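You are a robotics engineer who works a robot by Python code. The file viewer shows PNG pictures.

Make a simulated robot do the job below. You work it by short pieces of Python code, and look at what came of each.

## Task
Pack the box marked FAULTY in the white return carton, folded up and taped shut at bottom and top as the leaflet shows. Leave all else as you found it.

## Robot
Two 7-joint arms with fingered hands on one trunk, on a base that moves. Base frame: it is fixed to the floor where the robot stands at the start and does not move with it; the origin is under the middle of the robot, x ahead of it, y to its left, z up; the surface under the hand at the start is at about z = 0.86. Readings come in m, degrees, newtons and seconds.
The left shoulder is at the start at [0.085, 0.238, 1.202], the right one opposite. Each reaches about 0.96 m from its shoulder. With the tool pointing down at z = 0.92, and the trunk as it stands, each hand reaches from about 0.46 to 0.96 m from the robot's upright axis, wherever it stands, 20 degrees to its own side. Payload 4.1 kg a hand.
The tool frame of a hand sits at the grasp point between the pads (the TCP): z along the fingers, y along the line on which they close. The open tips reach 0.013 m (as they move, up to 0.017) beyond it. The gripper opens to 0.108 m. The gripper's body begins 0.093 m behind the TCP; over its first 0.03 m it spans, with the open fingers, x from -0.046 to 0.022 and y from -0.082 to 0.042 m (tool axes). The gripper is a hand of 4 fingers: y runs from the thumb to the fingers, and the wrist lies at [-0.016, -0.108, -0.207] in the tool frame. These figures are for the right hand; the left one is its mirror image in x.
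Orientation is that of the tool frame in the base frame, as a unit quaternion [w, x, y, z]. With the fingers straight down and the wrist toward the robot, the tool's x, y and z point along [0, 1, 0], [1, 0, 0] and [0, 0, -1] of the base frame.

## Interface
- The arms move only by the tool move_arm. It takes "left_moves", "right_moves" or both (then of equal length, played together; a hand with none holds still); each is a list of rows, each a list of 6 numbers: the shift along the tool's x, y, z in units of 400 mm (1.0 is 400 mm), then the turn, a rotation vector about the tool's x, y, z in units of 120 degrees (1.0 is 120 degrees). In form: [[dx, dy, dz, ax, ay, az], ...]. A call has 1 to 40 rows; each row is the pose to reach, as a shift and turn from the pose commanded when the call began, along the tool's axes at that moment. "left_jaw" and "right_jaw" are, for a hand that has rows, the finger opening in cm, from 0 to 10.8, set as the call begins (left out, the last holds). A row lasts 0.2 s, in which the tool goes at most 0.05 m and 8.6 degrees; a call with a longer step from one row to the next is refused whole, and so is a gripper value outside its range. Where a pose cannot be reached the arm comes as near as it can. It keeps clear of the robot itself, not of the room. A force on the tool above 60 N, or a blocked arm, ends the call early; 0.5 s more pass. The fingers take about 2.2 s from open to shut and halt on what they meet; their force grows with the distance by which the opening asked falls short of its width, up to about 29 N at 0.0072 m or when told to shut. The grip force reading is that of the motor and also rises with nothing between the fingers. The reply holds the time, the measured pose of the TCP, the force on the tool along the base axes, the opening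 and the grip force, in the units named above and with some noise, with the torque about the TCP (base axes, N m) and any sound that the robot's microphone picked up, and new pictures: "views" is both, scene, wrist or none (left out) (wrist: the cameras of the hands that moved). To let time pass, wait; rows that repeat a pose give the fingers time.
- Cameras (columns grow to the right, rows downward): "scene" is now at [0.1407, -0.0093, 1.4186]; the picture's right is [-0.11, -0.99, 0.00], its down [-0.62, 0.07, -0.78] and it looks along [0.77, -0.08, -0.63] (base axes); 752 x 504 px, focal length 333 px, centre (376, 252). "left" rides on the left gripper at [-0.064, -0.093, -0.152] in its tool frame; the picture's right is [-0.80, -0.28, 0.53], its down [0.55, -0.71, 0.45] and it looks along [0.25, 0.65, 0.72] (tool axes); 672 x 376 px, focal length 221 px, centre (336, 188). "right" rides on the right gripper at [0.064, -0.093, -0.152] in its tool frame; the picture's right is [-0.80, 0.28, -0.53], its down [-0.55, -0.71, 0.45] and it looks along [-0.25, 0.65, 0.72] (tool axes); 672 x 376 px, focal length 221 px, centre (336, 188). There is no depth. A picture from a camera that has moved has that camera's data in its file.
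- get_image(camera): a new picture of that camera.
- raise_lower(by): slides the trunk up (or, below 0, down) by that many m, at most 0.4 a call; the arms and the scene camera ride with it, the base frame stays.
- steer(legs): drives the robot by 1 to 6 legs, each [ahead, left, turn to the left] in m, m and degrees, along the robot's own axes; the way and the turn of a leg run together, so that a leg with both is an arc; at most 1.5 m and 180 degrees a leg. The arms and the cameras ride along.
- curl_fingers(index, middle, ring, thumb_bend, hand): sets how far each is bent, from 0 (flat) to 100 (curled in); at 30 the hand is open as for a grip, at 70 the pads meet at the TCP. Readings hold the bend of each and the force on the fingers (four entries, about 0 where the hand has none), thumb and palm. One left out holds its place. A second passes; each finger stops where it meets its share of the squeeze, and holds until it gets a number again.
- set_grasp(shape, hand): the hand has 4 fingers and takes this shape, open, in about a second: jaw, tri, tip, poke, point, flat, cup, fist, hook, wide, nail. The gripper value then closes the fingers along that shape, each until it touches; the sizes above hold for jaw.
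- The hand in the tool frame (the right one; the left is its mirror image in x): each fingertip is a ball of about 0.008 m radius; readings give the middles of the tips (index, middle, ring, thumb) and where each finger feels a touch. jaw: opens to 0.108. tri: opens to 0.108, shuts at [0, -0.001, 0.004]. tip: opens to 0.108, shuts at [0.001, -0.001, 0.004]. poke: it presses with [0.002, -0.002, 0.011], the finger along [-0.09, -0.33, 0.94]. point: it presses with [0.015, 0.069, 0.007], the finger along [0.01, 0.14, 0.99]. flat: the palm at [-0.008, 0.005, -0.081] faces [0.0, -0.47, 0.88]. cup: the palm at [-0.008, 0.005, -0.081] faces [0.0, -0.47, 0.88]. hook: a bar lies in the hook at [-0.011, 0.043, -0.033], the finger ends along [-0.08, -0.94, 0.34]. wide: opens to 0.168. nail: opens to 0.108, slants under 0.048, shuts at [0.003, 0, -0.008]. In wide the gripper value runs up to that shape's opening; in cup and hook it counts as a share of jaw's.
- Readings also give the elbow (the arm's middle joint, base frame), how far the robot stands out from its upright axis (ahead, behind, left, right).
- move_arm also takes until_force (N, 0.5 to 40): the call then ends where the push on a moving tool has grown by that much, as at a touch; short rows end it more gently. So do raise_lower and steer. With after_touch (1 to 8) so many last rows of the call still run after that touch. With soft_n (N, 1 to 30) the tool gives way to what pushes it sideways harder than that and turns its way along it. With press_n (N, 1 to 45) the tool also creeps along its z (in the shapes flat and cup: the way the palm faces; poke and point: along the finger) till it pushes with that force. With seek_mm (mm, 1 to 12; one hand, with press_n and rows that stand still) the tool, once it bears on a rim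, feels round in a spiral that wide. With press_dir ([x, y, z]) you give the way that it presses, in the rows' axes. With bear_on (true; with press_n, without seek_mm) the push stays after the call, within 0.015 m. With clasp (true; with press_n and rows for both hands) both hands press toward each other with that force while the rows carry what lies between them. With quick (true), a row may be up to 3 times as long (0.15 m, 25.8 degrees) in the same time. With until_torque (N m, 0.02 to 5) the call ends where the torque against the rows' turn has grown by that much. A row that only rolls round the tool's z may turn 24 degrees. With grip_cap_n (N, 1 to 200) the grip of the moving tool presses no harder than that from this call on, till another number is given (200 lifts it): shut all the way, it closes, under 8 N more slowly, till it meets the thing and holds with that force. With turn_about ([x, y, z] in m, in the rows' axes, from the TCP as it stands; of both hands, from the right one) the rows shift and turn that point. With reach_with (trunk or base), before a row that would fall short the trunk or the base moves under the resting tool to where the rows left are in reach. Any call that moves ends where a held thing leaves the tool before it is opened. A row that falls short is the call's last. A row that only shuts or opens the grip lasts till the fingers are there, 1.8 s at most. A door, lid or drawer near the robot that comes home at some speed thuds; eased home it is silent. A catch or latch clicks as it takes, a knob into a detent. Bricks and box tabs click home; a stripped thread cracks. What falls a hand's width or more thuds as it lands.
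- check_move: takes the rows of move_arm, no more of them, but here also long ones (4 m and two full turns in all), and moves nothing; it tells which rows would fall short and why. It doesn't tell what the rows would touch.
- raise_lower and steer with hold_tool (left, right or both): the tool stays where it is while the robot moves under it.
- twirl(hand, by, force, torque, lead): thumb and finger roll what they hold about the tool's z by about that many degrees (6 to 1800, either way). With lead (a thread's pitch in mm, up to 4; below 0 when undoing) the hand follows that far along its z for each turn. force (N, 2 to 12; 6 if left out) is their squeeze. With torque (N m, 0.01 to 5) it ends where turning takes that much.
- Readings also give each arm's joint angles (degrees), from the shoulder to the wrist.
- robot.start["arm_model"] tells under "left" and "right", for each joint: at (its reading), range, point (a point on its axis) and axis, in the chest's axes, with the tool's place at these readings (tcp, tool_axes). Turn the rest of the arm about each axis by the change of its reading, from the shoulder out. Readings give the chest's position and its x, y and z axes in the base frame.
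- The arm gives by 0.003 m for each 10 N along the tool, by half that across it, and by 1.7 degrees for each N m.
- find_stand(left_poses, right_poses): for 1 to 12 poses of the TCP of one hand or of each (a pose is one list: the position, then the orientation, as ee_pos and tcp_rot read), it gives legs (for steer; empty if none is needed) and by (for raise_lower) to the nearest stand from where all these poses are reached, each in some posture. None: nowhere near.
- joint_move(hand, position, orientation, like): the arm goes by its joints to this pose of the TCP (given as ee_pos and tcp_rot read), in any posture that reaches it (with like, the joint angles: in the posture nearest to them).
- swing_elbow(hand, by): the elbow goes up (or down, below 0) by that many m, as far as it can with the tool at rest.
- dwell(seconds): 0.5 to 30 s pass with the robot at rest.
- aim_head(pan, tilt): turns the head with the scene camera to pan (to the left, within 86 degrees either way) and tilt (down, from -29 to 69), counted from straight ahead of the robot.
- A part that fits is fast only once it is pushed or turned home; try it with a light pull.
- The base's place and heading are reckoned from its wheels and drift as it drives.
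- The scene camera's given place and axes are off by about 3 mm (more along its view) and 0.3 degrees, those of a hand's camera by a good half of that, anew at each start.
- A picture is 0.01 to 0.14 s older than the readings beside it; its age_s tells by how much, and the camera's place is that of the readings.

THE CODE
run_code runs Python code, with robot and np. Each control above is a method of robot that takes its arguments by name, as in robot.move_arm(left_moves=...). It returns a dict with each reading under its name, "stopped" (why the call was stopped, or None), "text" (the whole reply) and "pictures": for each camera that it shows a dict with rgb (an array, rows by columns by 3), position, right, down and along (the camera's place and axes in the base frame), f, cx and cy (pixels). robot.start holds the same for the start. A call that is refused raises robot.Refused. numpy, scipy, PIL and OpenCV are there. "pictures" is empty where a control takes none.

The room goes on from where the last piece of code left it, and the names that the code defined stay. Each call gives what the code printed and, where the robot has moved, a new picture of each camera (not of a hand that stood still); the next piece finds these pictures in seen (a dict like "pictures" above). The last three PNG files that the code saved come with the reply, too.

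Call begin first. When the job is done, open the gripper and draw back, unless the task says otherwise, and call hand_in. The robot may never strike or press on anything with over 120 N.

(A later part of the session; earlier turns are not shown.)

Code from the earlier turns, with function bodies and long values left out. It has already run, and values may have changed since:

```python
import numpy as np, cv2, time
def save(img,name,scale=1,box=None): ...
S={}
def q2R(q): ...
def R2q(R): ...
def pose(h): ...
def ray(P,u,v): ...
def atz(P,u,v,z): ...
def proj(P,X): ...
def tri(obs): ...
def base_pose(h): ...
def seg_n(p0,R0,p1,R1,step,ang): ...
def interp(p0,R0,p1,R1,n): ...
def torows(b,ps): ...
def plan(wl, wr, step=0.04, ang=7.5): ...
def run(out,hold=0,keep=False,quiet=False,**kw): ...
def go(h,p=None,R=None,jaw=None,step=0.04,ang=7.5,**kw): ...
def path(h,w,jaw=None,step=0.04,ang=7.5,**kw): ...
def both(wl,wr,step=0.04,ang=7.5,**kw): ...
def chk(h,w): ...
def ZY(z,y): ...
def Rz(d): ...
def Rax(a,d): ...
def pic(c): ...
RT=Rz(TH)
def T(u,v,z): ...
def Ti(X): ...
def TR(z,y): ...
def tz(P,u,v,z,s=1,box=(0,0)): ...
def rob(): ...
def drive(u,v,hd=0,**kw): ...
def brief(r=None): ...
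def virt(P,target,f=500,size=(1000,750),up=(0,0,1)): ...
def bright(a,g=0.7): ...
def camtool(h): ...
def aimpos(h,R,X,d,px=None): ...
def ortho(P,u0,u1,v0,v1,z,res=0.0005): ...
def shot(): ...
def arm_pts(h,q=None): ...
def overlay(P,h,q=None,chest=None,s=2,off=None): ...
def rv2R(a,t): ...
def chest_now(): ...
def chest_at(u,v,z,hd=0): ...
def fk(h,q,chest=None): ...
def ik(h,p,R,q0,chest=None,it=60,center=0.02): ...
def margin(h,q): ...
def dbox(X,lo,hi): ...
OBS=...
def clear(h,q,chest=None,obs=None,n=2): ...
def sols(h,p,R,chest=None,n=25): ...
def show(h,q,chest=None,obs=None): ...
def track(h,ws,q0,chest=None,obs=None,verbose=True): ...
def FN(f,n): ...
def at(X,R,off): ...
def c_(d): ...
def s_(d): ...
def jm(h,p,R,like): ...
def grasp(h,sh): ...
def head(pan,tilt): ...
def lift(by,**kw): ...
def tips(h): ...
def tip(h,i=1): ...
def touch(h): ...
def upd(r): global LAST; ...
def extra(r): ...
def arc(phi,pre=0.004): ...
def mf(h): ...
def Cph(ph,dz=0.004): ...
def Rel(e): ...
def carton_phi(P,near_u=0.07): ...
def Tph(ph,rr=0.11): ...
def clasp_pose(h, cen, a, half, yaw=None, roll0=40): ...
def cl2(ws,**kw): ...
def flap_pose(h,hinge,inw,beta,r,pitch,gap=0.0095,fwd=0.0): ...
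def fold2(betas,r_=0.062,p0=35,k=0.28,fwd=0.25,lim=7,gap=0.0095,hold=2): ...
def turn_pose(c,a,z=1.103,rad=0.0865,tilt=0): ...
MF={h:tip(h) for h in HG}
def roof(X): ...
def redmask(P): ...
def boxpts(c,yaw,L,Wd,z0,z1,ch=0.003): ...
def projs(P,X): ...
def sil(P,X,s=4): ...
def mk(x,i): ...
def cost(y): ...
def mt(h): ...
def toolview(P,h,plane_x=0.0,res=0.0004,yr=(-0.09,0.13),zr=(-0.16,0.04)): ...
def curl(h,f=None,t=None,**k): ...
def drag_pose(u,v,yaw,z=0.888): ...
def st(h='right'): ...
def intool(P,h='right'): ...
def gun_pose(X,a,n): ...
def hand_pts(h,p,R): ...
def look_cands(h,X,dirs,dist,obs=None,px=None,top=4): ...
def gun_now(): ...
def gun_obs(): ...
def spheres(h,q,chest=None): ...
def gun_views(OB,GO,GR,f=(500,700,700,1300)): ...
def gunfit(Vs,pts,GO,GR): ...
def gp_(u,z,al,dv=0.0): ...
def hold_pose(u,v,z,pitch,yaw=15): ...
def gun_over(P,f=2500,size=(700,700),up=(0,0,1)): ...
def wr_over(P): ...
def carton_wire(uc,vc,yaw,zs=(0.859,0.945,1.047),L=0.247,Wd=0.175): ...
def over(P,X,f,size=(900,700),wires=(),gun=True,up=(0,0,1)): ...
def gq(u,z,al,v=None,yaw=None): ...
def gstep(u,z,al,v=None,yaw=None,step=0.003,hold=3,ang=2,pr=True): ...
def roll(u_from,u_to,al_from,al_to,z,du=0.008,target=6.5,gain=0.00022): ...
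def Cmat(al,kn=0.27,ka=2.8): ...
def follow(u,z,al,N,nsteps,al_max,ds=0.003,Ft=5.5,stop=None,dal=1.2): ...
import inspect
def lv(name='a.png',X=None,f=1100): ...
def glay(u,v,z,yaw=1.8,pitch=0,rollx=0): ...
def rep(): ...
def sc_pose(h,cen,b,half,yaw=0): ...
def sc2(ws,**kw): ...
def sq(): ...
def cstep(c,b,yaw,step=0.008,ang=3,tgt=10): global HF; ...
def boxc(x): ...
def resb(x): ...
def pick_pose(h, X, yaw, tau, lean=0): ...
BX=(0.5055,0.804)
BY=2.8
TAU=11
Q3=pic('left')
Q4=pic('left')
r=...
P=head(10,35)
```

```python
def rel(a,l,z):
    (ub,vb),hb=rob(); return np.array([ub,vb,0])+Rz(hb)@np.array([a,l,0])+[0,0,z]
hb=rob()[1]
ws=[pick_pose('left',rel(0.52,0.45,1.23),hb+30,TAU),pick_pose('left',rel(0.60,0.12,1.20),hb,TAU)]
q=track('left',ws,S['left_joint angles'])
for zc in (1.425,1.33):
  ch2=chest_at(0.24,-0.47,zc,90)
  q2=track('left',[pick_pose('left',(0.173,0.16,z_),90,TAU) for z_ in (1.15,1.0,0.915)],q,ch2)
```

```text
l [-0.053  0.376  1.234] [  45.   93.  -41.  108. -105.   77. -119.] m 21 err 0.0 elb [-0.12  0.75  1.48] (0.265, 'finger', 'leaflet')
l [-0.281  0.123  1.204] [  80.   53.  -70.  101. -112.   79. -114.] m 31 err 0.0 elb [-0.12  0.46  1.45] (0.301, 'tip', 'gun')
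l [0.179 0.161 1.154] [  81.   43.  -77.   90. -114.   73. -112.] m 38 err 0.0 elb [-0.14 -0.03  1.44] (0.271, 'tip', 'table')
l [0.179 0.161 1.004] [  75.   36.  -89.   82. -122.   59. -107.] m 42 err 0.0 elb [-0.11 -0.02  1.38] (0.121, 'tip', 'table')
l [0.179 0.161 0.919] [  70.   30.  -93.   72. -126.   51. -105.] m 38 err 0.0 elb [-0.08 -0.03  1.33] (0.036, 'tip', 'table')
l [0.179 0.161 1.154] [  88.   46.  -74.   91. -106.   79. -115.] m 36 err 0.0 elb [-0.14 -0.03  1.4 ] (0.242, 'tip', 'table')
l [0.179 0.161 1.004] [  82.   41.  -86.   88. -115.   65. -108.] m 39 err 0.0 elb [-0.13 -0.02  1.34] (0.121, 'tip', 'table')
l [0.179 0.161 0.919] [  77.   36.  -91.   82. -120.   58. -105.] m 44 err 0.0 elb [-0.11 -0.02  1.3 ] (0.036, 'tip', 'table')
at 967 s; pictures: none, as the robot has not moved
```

```python
r=go('right',T(*rel(0.42,-0.32,1.15)),None,step=0.03,quiet=True)
r=path('left',ws,step=0.02,ang=4,hold=2); print(S['left_joint angles'])
r=drive(-0.60,-0.60,-55)
r=drive(0.24,-0.70,90)
P=head(0,42); save(P,'a.png',1.5)
```

```text
l p [-0.2789  0.1249  1.202 ] z [-0.11  0.16 -0.98] y [ 0.57 -0.8  -0.19] F [-0.6 -0.4 -4.2] T [-0.02  0.07  0.02] op 0.0476 g 23.6 ff [11.7, 7.0, 3.3, 0.0, 21.7, 0.0]
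r p [-0.7415  0.0209  1.1495] z [0.82 0.57 0.  ] y [ 0.4  -0.58 -0.71] F [-0.1 -0.7  0.4] T [0.01 0.   0.  ] op 0.0441 g 0.1 ff [0.0, 0.0, 0.0, 0.1, 0.1, 0.0]
  + left_mean force : [-0.17, -0.17, -3.75]
  touch l [[-0.271, 0.098, 1.192], [-0.255, 0.109, 1.192], [-0.242, 0.118, 1.196], [-0.292, 0.15, 1.206]]
  + right_mean force : [0.23, -0.02, -0.18]
  off left [ 0.0021  0.001  -0.0019] 0.3
[66.9, 48.6, -51.0, 102.8, -120.2, 91.3, -119.2]
robot (array([-0.6077, -0.5964]), -55.7) None
robot (array([ 0.2406, -0.6688]), 92.0) None
at 997 s; pictures: scene, right, left, a.png
```

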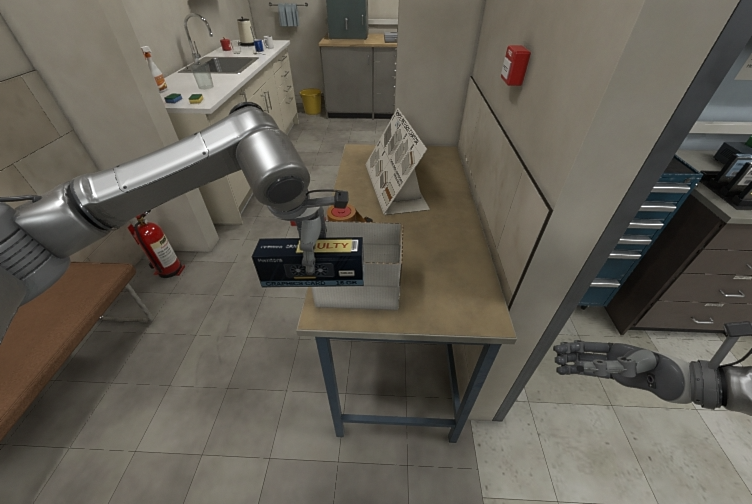

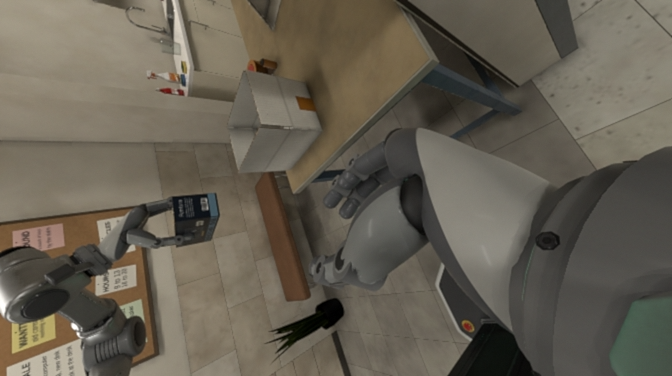

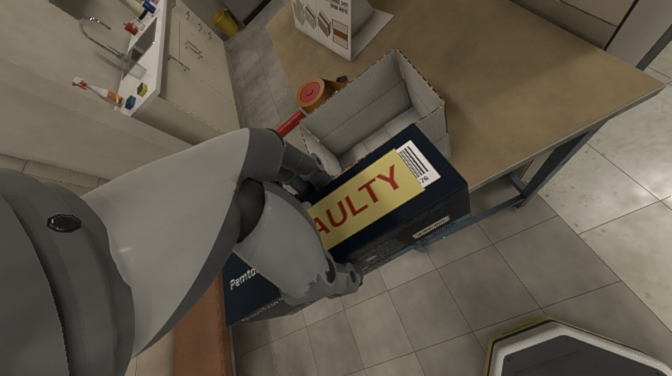

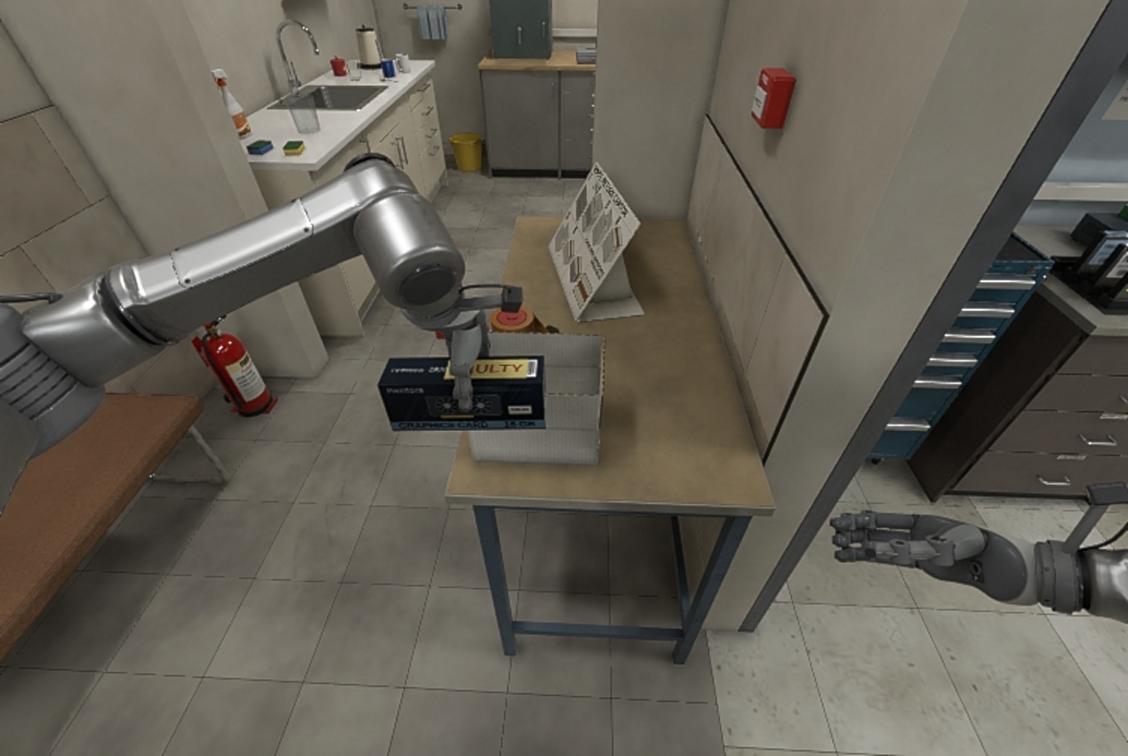

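```python
hb=rob()[1]
r=both([pick_pose('left',rel(0.58,0.30,1.20),hb,TAU)],[(T(*rel(0.38,-0.30,1.15)),None)],step=0.025,quiet=True)
r=drive(0.19,-0.45,90)
P=head(0,48)
save(ortho(P,-0.05,0.65,-0.1,0.55,0.859,0.0008),'a.png'); save(ortho(P,-0.02,0.36,0.0,0.32,1.047,0.0004),'b.png')
```

```text
robot (array([ 0.1953, -0.4529]), 89.7) None
at 1003 s; pictures: scene, right, left, a.png, b.png
```

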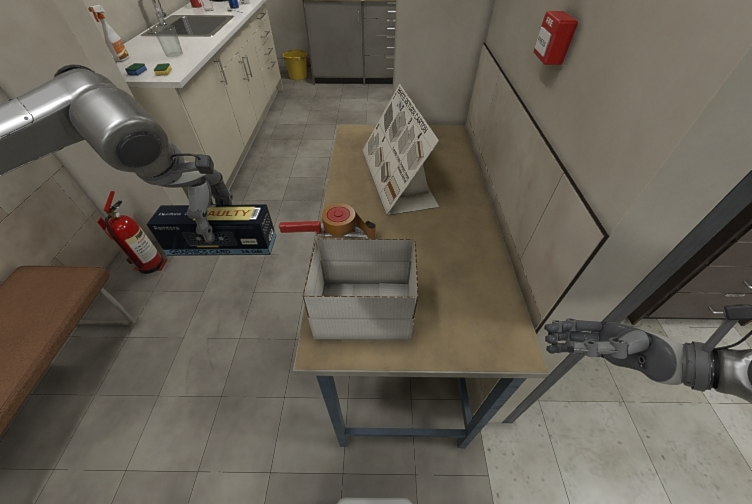

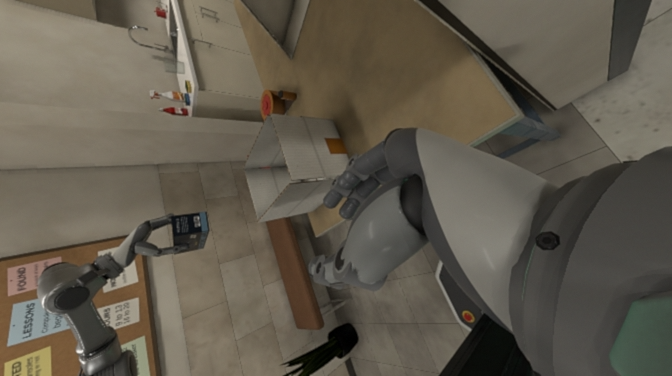

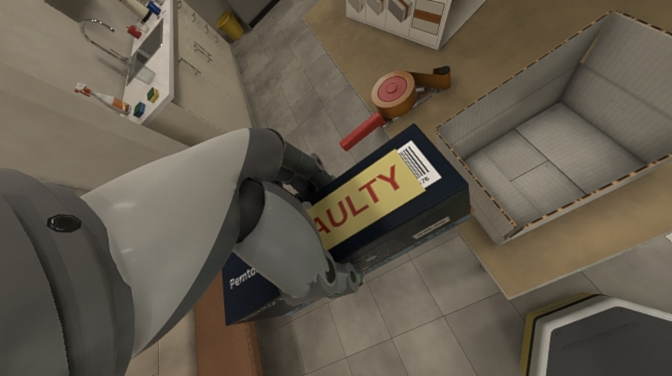

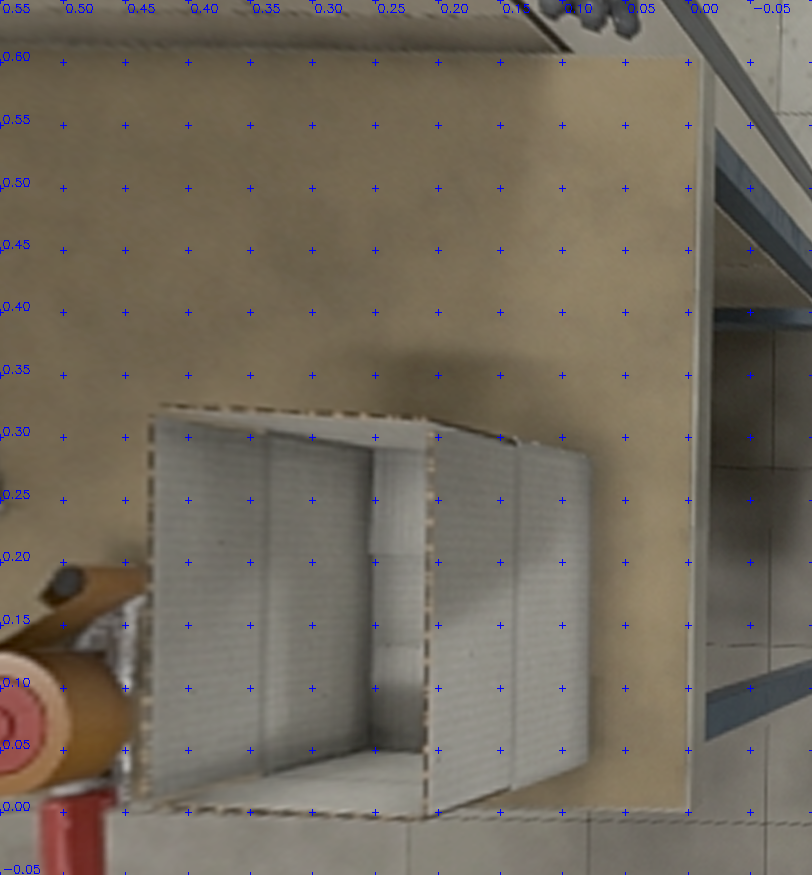

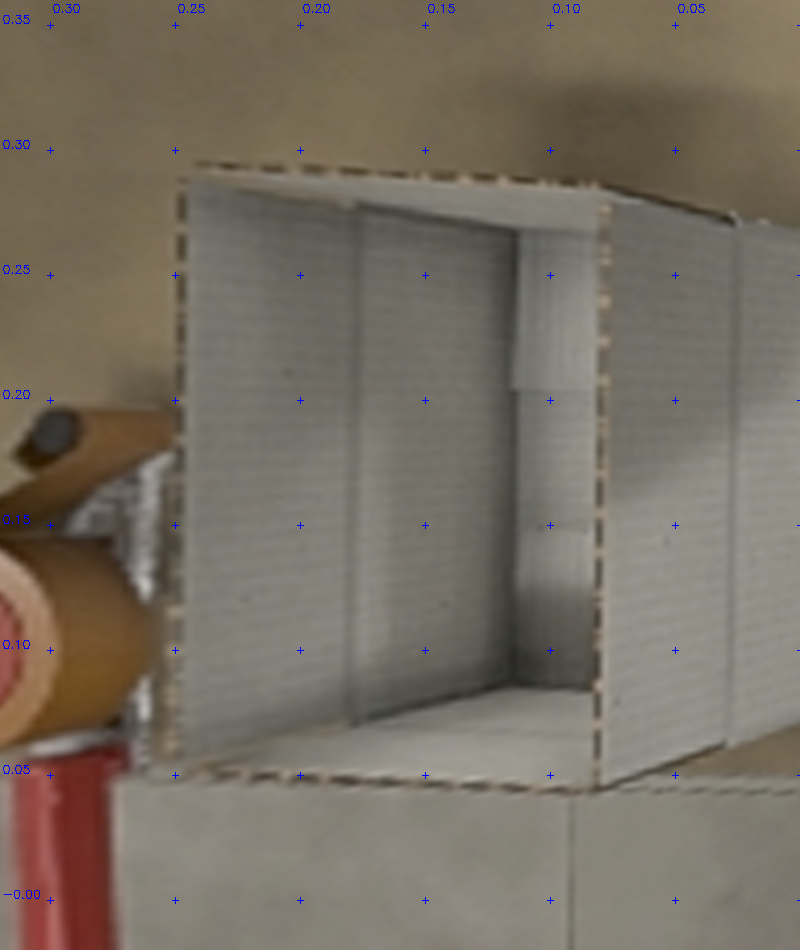

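```python
CU,CV,CY=0.169,0.1645,-0.7
r=path('left',[pick_pose('left',(CU,CV,1.17),90+CY,TAU),pick_pose('left',(CU,CV,1.11),90+CY,TAU)],step=0.015,hold=3,keep=True); print(S['left_joint angles'])
Fb=mf('left').copy()
P=pic('scene'); a=bright(virt(P,T(CU,CV,1.05),1100,(800,700))['rgb']); b=bright(virt(pic('right'),T(CU,CV,1.05),800,(800,700))['rgb'])
save(np.hstack([a,b]),'a.png'); save(ortho(pic('left'),-0.02,0.36,0.0,0.32,1.14,0.0005),'b.png')
```

```text
l p [0.1756 0.1646 1.1146] z [-0.   -0.19 -0.98] y [ 0.01  0.98 -0.19] F [ 0.  -0.1 -3.6] T [-0.04  0.    0.  ] op 0.0467 g 24.4 ff [11.3, 6.1, 3.4, 0.0, 20.6, 0.0]
r p [ 0.4953 -0.0731  1.15  ] z [-1.    0.01  0.  ] y [ 0.01  0.7  -0.71] F [-0.1  0.1 -0.3] T [ 0.01  0.02 -0.02] op 0.0441 g 0.0 ff [0.0, 0.0, 0.1, 0.1, 0.0, 0.0]
  + left_mean force : [0.02, -0.03, -3.93]
  touch l [[0.185, 0.192, 1.105], [0.166, 0.192, 1.104], [0.148, 0.192, 1.109], [0.173, 0.138, 1.117]]
  + right_mean force : [-0.01, -0.31, 0.04]
[66.3, 33.9, -58.8, 91.9, -130.0, 86.2, -115.0]
at 1010 s; pictures: scene, left, a.png, b.png
```

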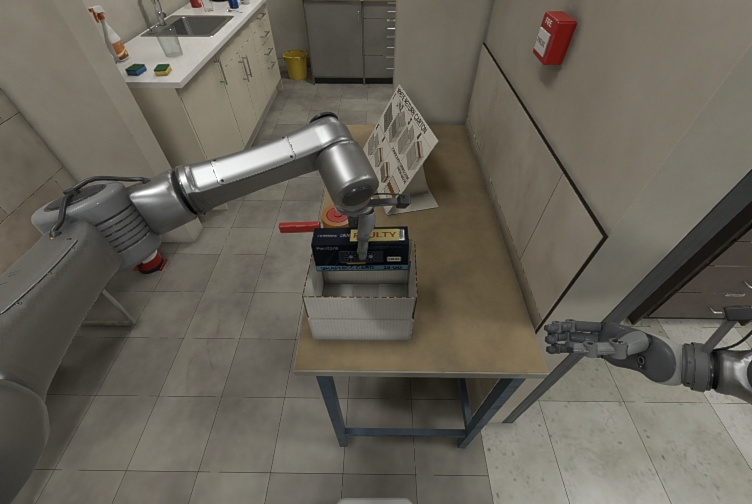

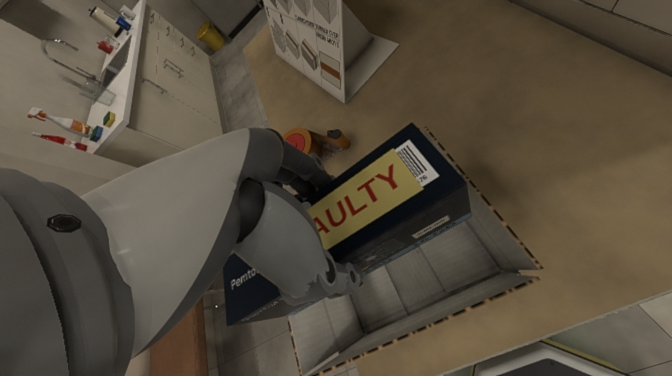

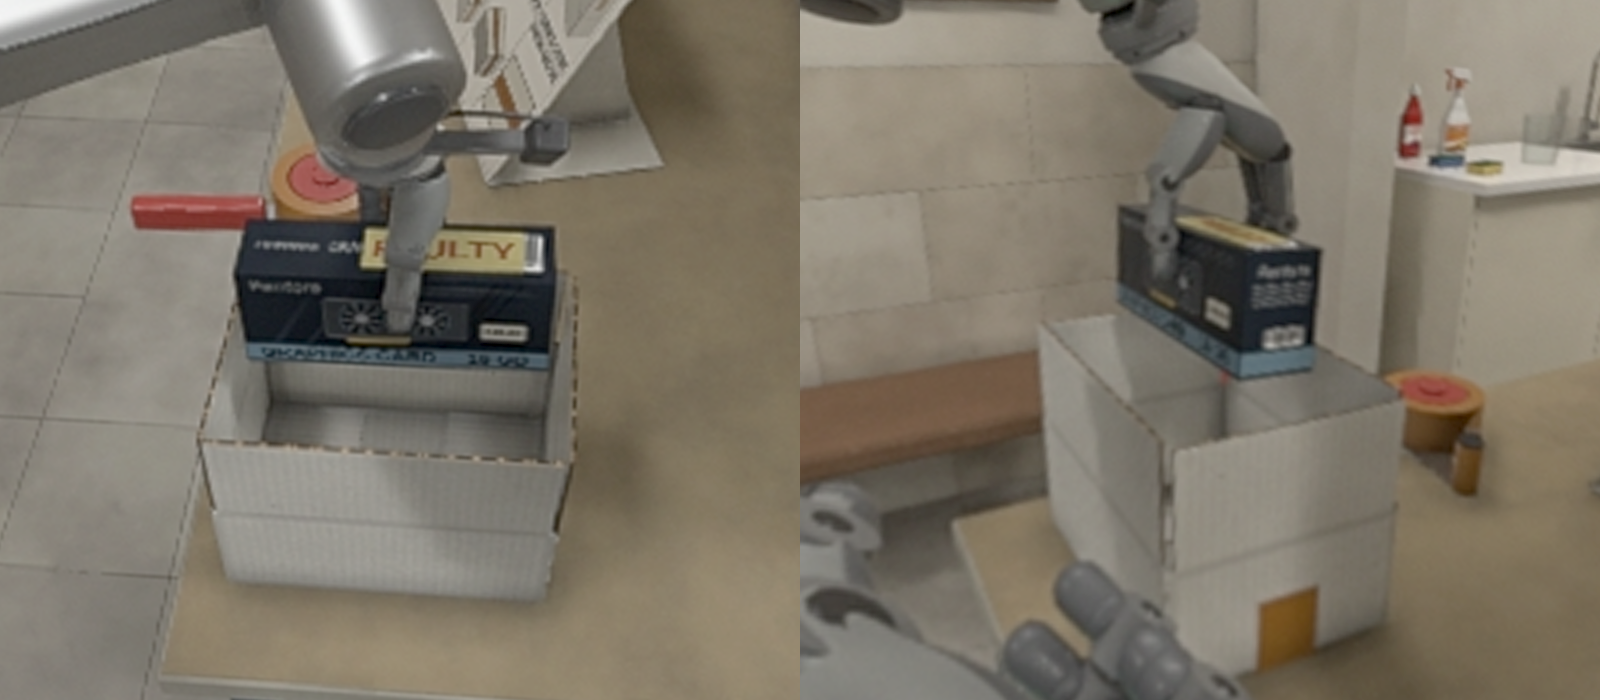

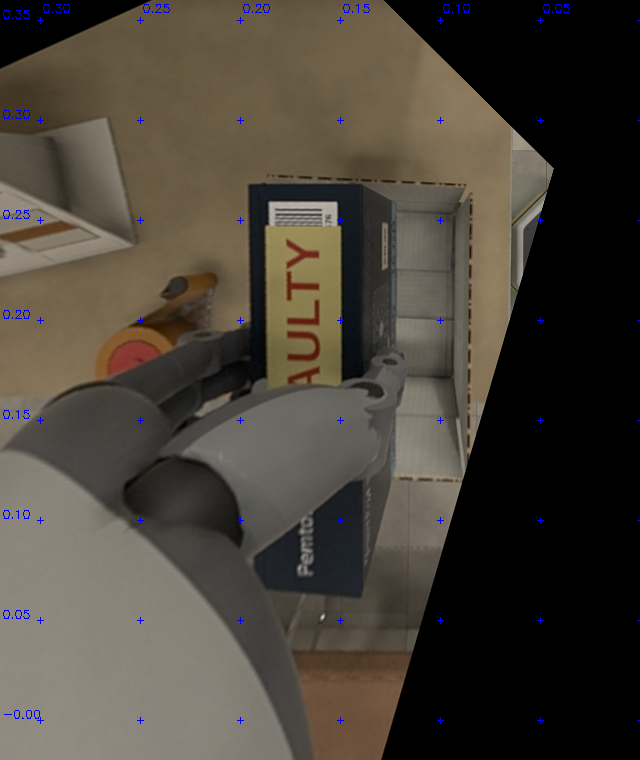

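```python
for z_ in (1.06,1.0,0.95,0.925,0.92,0.917,0.915,0.913,0.911,0.909):
    r=go('left',*pick_pose('left',(CU+0.002,CV,z_),90+CY,TAU+1),step=0.008 if z_>0.94 else 0.004,hold=3,keep=True,quiet=True)
    d=mf('left')-Fb; print(z_,d.round(1),mt('left').round(2),r['stopped'] or '',r.get('heard') or '')
    if np.linalg.norm(d)>3 or r['stopped']: break
save(bright(pic('left')['rgb']),'a.png',2); save(bright(virt(pic('right'),T(CU,CV,1.0),800,(800,700))['rgb']),'b.png')
```

```text
1.06 [-0.2  0.2  0.2] [ 0.01 -0.03  0.04]  
1.0 [0.  0.1 0.1] [-0.   -0.02  0.  ]  
0.95 [-0.3 -0.3  0.4] [-0.01 -0.02  0.01]  
0.925 [0.3 0.1 0.2] [-0.01 -0.04  0.03]  
0.92 [-0.2  0.2  0. ] [-0.02 -0.01 -0.04]  
0.917 [-0.2  0.1  0.2] [ 0.01 -0.02  0.02]  
0.915 [-1.   0.3  2.5] [0.08 0.07 0.03]  
0.913 [-0.7 -0.4  5.8] [0.13 0.02 0.04]
at 1025 s; pictures: scene, left, a.png, b.png
```

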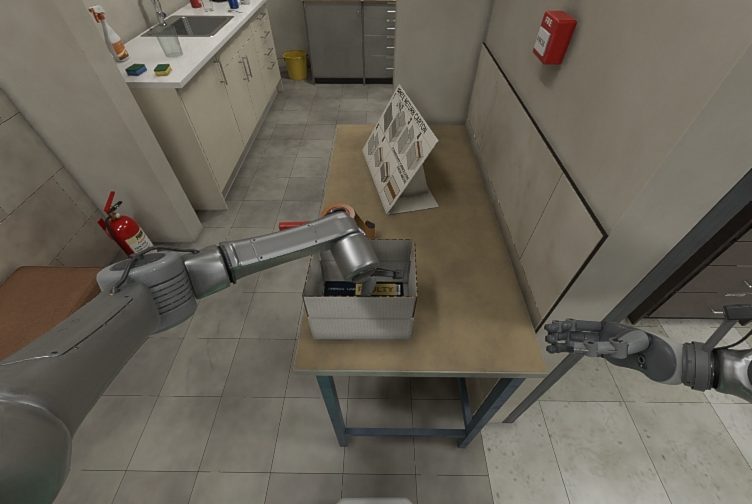

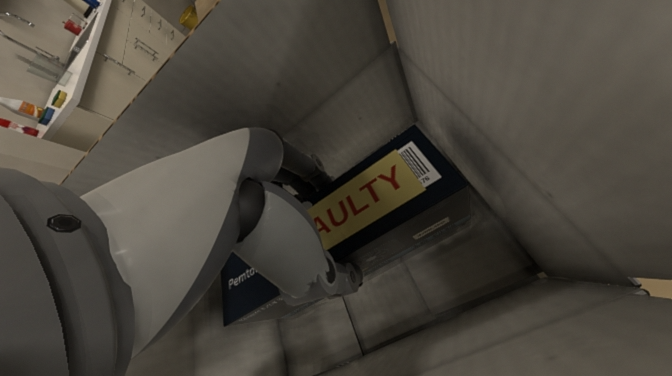

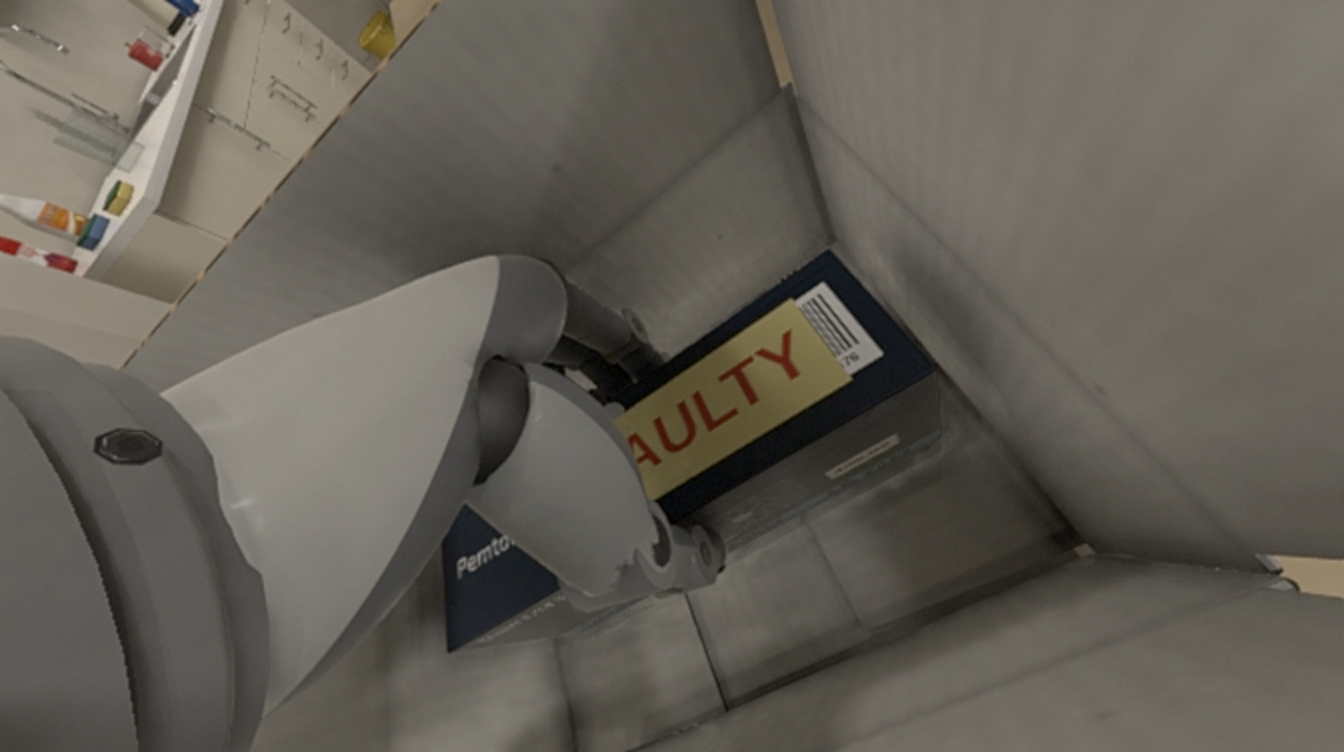

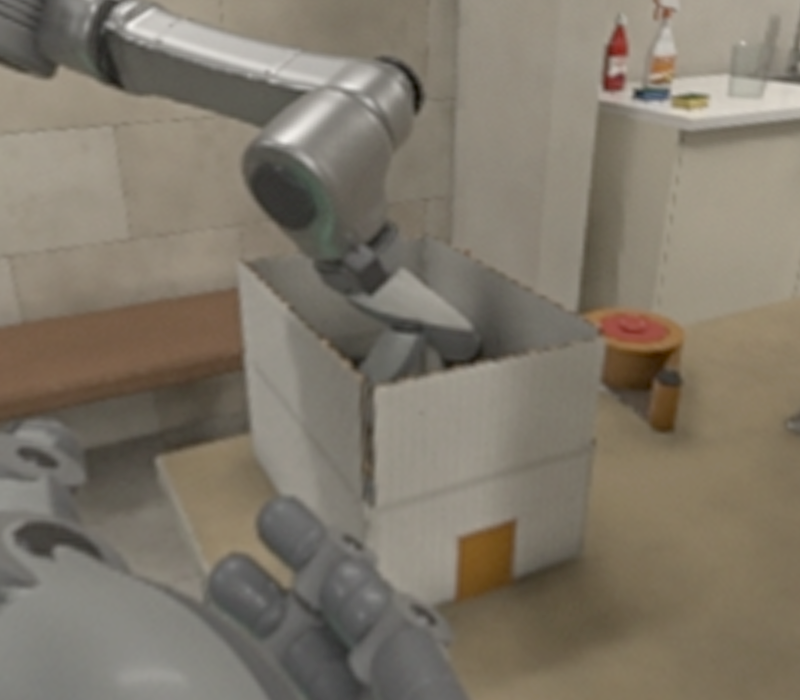

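```python
r=go('left',*pick_pose('left',(CU+0.002,CV,0.9138),90+CY,TAU+1),hold=7,keep=True,jaw=7.3,grip_cap_n=200)
r=go('left',*pick_pose('left',(CU+0.002,CV,0.97),90+CY,TAU+1),step=0.006,hold=2,keep=True,quiet=True); print(mf('left'),r['stopped'])
r=go('left',*pick_pose('left',(CU+0.002,CV,1.15),90+CY,TAU+1),step=0.015,hold=2,keep=True,quiet=True); print(mf('left'),r['stopped'])
Q5=pic('left')
r=go('left',*pick_pose('left',(-0.08,0.12,1.20),90,TAU),step=0.03,hold=1,quiet=True)
P=pic('scene'); save(ortho(P,-0.02,0.36,0.0,0.32,1.047,0.0004),'a.png'); save(ortho(Q5,-0.02,0.36,0.0,0.32,0.944,0.0005),'b.png')
```

```text
l p [0.1773 0.1653 0.9187] z [-0.01 -0.2  -0.98] y [ 0.01  0.98 -0.2 ] F [ 0.4  0.9 -0.2] T [-0.01 -0.03 -0.02] op 0.0748 g 0.1 ff [0.0, 0.1, 0.1, 0.0, 0.0, 0.0]
r p [ 0.4954 -0.0733  1.1501] z [-1.    0.01  0.  ] y [ 0.01  0.7  -0.71] F [0.2 0.4 0.3] T [ 0.02  0.05 -0.01] op 0.0441 g 0.1 ff [0.1, 0.1, 0.0, 0.0, 0.0, 0.0]
  + left_mean force : [-0.25, 0.1, 0.17]
  + right_mean force : [-0.02, -0.15, 0.04]
[0.13 0.08 0.47] None
[0.14 0.09 0.21] None
at 1037 s; pictures: scene, left, a.png, b.png
```

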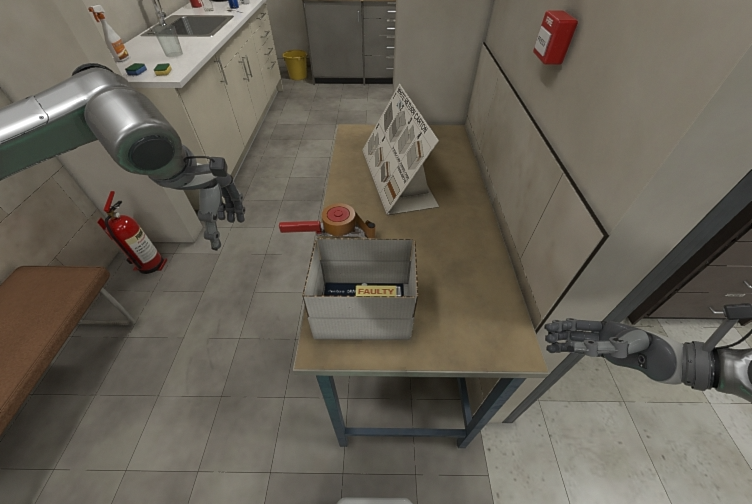

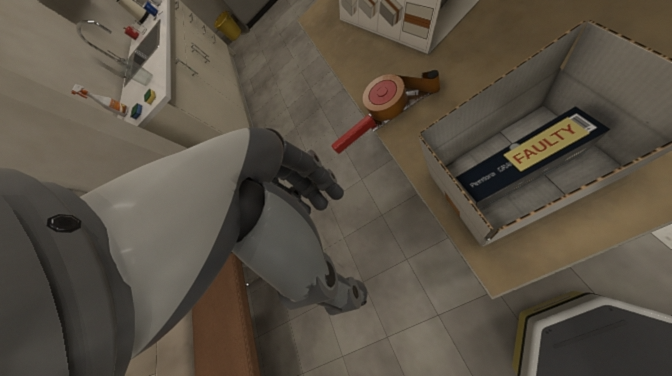

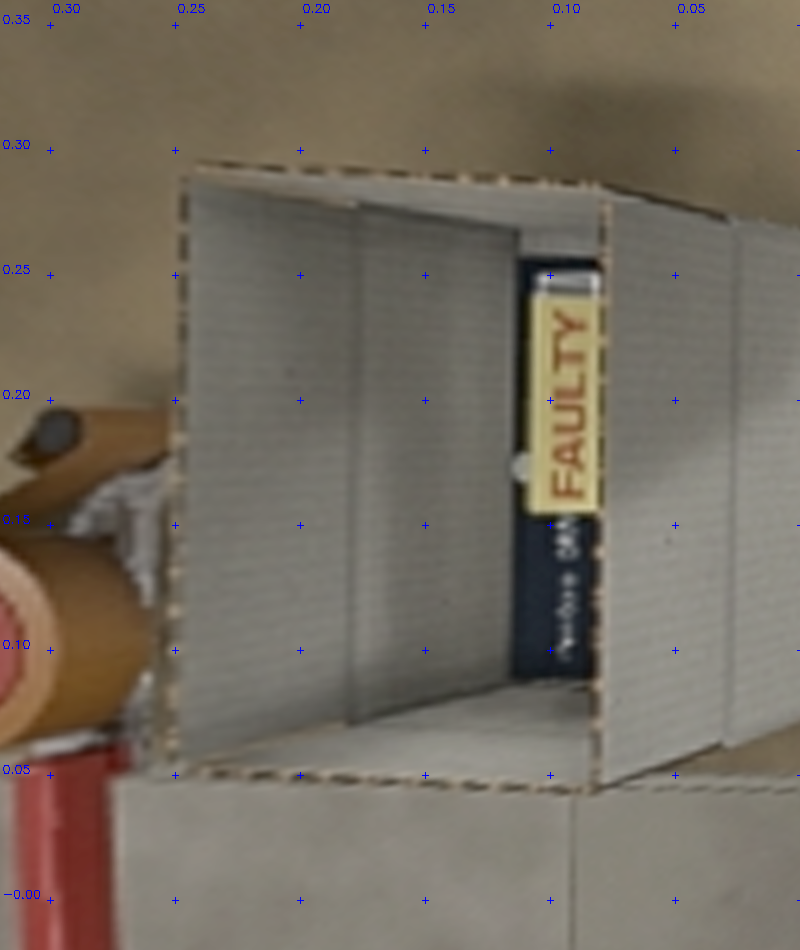

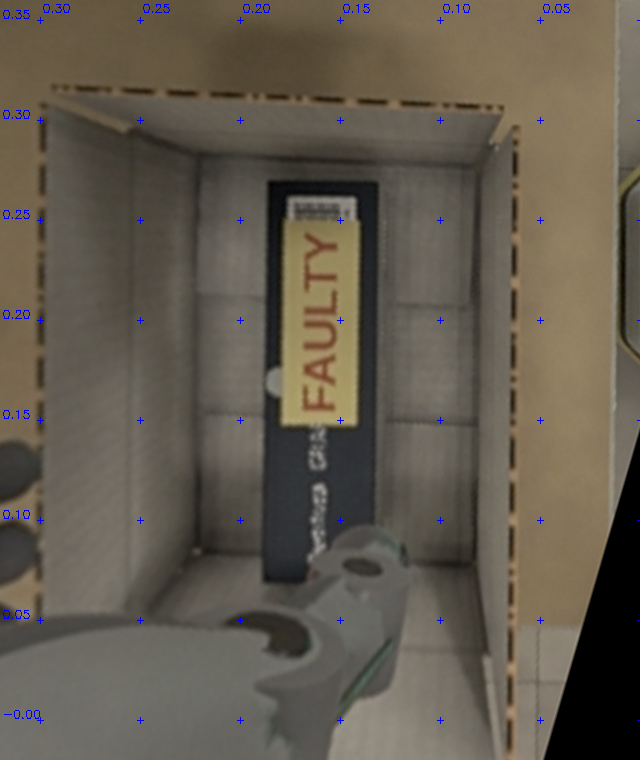

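```python
FWD=np.array([0,1.,0])
def flap_pose(h,hinge,inw,beta,r,pitch,gap=0.0095,fwd=0.0):
    inw=np.array(inw,float); up=np.array([0,0,1.])
    X=np.array(hinge)+r*(s_(beta)*inw+c_(beta)*up)+gap*(-c_(beta)*inw+s_(beta)*up)
    f=c_(pitch)*inw-s_(pitch)*up+fwd*FWD; n=-s_(pitch)*inw-c_(pitch)*up
    return at(X,FN(f,n),MF[h])
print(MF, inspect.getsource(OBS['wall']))
r=both([(None,None)],[(T(0.42,-0.08,1.17),None)],step=0.03,quiet=True)
grasp('left','flat'); grasp('right','flat')
HG={'left':((0.047,0.165,0.960),[1,0,0]),'right':((0.2905,0.164,0.960),[-1,0,0])}
obsL={'lf':lambda X:min(dbox(X,(0.045,0.0775,0.859),(0.29,0.0815,1.047)),dbox(X,(0.045,0.2475,0.859),(0.29,0.2515,1.047)))}
def fw(b): return 0.40-0.2*min(max(b,0),90)/90
ch=chest_at(*rob()[0],1.36,90)
for h in ('left','right'):
    ss=sols(h,*flap_pose(h,*HG[h],0,0.062,40,0.03,fw(0)),ch)
    for q_ in ss[:4]: show(h,q_,ch,obsL)
    q0,e=ik(h,*flap_pose(h,*HG[h],0,0.062,40,0.03,fw(0)),[35,40,-30,100,75,-55,-15],ch)
    track(h,[flap_pose(h,*HG[h],b,0.062,40+0.25*b,0.0095,fw(b)) for b in (0,30,60,90,102)],q0,ch,obsL)
```

```text
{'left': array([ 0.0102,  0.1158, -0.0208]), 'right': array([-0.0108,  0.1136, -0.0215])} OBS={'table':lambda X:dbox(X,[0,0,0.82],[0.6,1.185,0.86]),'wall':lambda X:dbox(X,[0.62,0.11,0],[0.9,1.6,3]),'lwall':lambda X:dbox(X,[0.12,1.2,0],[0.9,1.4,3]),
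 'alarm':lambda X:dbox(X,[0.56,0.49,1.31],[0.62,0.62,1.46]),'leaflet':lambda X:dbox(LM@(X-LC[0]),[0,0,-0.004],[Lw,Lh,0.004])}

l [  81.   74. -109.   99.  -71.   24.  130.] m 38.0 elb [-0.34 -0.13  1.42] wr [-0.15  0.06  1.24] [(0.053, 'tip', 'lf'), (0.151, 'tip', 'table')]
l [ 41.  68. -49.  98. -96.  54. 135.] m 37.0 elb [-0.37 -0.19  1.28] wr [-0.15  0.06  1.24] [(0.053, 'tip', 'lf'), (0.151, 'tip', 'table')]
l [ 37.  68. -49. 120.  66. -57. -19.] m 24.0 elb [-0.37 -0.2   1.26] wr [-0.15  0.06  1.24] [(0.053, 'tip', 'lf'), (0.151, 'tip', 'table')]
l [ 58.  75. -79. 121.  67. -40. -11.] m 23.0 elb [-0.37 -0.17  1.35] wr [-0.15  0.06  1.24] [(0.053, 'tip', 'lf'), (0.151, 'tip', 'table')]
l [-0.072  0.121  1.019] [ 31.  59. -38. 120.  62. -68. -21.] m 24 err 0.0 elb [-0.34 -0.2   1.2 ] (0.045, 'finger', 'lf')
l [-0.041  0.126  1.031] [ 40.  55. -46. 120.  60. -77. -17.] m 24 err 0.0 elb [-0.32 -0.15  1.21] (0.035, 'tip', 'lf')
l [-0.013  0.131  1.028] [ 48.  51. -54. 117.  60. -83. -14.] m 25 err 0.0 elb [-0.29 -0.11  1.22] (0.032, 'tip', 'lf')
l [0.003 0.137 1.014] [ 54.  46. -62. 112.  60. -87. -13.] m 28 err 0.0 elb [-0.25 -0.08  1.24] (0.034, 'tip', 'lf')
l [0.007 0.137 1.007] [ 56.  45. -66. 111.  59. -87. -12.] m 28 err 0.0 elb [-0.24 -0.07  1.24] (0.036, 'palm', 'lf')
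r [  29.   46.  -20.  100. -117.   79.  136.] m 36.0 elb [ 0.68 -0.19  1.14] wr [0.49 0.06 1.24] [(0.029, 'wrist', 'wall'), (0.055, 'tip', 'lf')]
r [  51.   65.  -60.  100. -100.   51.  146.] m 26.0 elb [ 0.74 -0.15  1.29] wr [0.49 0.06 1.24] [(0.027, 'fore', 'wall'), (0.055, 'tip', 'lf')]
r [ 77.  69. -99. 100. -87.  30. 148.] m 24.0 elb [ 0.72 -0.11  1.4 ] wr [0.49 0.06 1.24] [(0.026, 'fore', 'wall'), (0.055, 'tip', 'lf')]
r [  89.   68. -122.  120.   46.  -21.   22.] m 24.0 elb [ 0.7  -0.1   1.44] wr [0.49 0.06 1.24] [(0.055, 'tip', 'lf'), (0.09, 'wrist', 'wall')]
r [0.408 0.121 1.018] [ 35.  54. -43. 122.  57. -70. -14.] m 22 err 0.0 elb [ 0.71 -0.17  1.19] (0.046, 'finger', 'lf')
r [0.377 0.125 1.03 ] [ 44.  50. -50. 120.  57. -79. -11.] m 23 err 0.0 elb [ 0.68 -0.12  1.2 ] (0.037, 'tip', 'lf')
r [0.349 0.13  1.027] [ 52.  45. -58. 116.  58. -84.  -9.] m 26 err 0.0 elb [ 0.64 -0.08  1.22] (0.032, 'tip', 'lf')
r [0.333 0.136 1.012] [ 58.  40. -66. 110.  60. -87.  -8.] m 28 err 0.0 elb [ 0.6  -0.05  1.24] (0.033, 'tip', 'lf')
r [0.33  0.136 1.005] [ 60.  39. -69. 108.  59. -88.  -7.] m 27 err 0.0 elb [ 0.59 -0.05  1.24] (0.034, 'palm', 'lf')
at 1040 s; pictures: scene, right, left
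```

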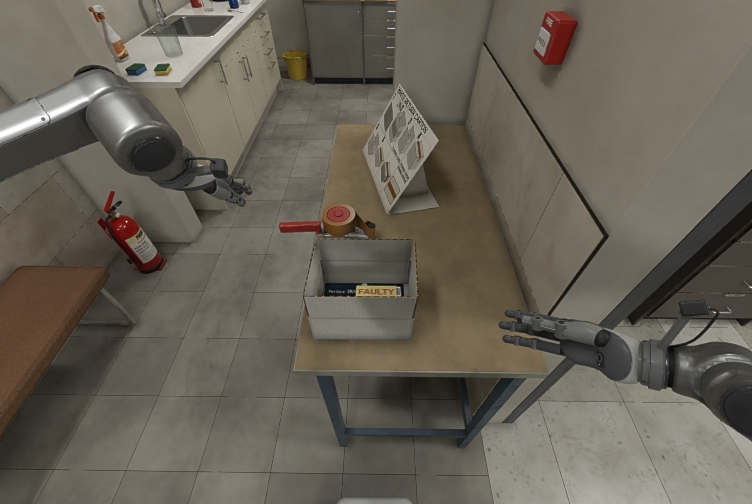

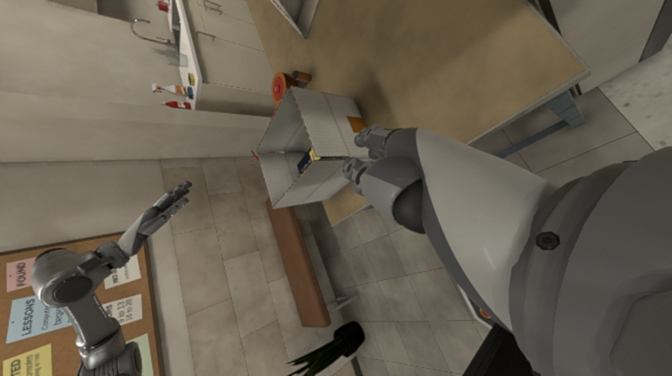

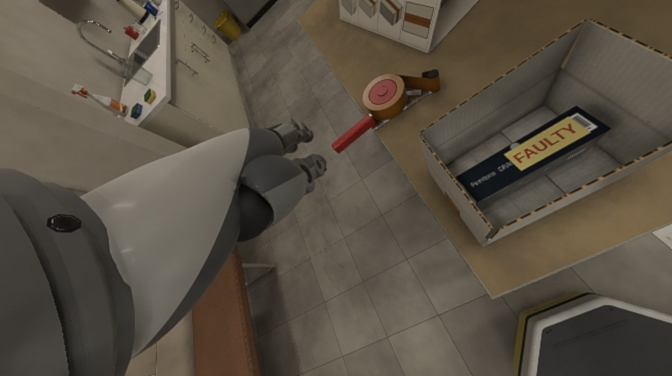

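```python
p,R=flap_pose('left',*HG['left'],0,0.062,40,0.06,fw(0))
r=jm('left',p+[0,0,0.16],R,like=[37,62,-45,120,66,-60,-19])
p,R=flap_pose('right',*HG['right'],0,0.062,40,0.03,fw(0))
q=track('right',[(p+[0,0,0.14]+RT@[0,-0.10,0],R),(p+[0,0,0.10],R),(p,R)],S['right_joint angles'],None,obsL)
r=go('right',p+[0,0,0.14]+RT@[0,-0.10,0],R,step=0.025,ang=5); print(S['right_joint angles'])
lift(-0.06)
show('right',np.array(S['right_joint angles']))
```

```text
l p [-0.1228  0.1228  1.1782] z [-0.23  0.18 -0.96] y [ 0.93  0.32 -0.16] F [ 0.1 -0.6  0.4] T [-0.02  0.01  0.03] op 0.1037 g 0.0 ff [0.1, 0.0, 0.1, 0.0, 0.0, 0.1]
r p [ 0.4192 -0.0782  1.1698] z [-1.    0.01  0.  ] y [ 0.01  0.7  -0.71] F [ 0.3 -0.2 -0.5] T [-0.02 -0.01  0.02] op 0.0 g 0.0 ff [0.1, 0.0, 0.1, 0.1, 0.1, 0.1]
[37.8, 74.8, -35.7, 124.3, 79.8, -65.2, -22.3]
r [0.428 0.021 1.158] [ 31.  68. -37. 144.  63. -73.  -3.] m 0 err 0.0 elb [ 0.77 -0.22  1.31] (0.079, 'wrist', 'wall')
r [0.428 0.121 1.118] [ 39.  60. -44. 124.  63. -69. -13.] m 5 err 0.0 elb [ 0.73 -0.17  1.29] (0.084, 'tip', 'lf')
r [0.428 0.121 1.018] [ 32.  56. -50. 117.  54. -60. -17.] m 21 err 0.0 elb [ 0.72 -0.19  1.25] (0.053, 'tip', 'lf')
l p [-0.1236  0.1208  1.1799] z [-0.23  0.18 -0.96] y [ 0.93  0.32 -0.16] F [-0.1 -0.3  0.7] T [-0.    0.01 -0.02] op 0.1037 g 0.1 ff [0.0, 0.1, 0.0, 0.0, 0.0, 0.1]
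r p [0.4278 0.0194 1.1583] z [ 0.23  0.18 -0.96] y [-0.93  0.33 -0.16] F [-1.1  0.2  0.1] T [0.01 0.02 0.01] op 0.0 g 0.1 ff [0.1, 0.0, 0.1, 0.0, 0.1, 0.0]
[24.8, 59.8, -26.6, 144.3, 62.4, -82.4, -6.8]
chest [ 0.1941 -0.4489  1.364 ] None
r [ 25.  60. -27. 144.  62. -83.  -7.] m -0.0 elb [ 0.75 -0.23  1.2 ] wr [ 0.49 -0.04  1.32] [(0.141, 'wrist', 'wall'), (0.233, 'tip', 'table')]
at 1052 s; pictures: scene, right, left
```

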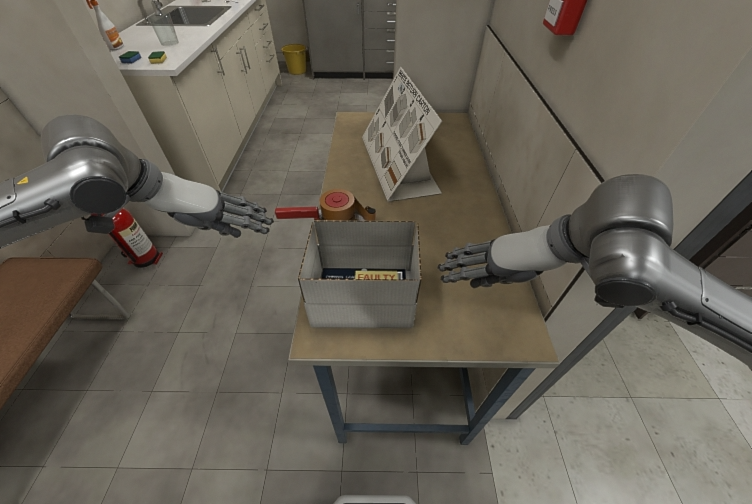

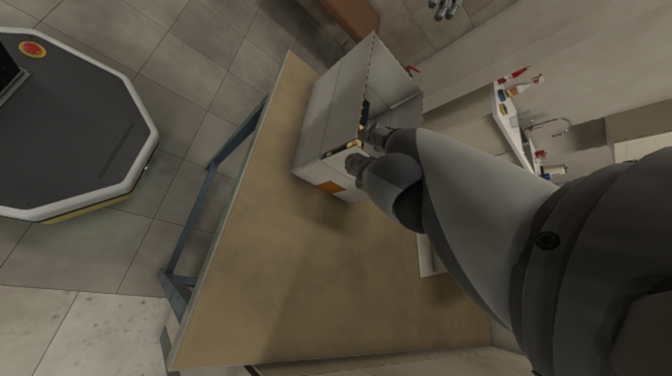

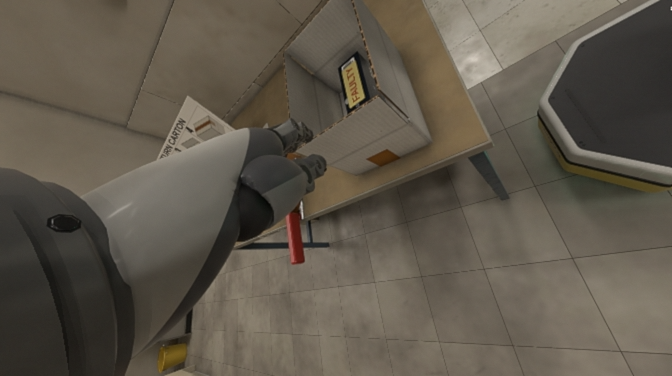

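```python
for h in MF: MF[h]=np.array(S[h+'_fingertips'][1])
print(MF)
def fp2(b,r_=0.062,gap=0.0095,p=None): return [flap_pose(h,*HG[h],b,r_,40+0.25*b if p is None else p,gap,fw(b)) for h in('left','right')]
def fstep(b,r_=0.062,gap=0.0095,hold=2,step=0.006,p=None):
    l,r2=fp2(b,r_,gap,p); r=both([l],[r2],step=step,ang=3,hold=hold,keep=True,quiet=True)
    print(b,r_,r['stopped'] or '',mf('left').round(1),mf('right').round(1),S['left_finger forces'][:5],S['right_finger forces'][:5],r.get('heard') or ''); return r
fstep(0,gap=0.035,step=0.015)
for b in (0,5,12,22,34,46,58,70,80):
    r=fstep(b)
    if r['stopped'] or max(np.linalg.norm(mf('left')),np.linalg.norm(mf('right')))>8: break
save(bright(virt(pic('scene'),T(CU,CV,0.98),1000,(1000,700))['rgb']),'a.png')
```

```text
{'left': array([ 0.0102,  0.1142, -0.0217]), 'right': array([-0.0122,  0.1154, -0.0219])}
0 0.062  [-0.1 -0.1  0. ] [-0.   0.3 -0.1] [0.0, 0.1, 0.0, 0.0, 0.0] [0.0, 0.0, 0.1, 0.0, 0.1] 
0 0.062  [0. 0. 0.] [0.4 0.2 0.1] [0.0, 0.0, 0.0, 0.0, 0.1] [0.1, 0.6, 0.0, 0.1, 0.1] 
5 0.062  [-1.  -0.3  0.1] [ 3.6 -0.7  1.1] [0.0, 1.1, 0.1, 0.0, 0.0] [0.1, 3.3, 0.0, 0.0, 0.0] 
12 0.062  [-4.  -0.7  0.4] [ 6.7 -0.6  0.2] [0.9, 3.2, 0.1, 0.0, 0.0] [0.0, 6.4, 0.1, 0.0, 0.0] 
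22 0.062  [-5.   0.2  1.3] [ 8.5 -0.1  1.8] [0.0, 4.2, 0.0, 0.1, 0.1] [0.1, 8.9, 0.0, 0.0, 0.0]
at 1061 s; pictures: scene, right, left, a.png
```

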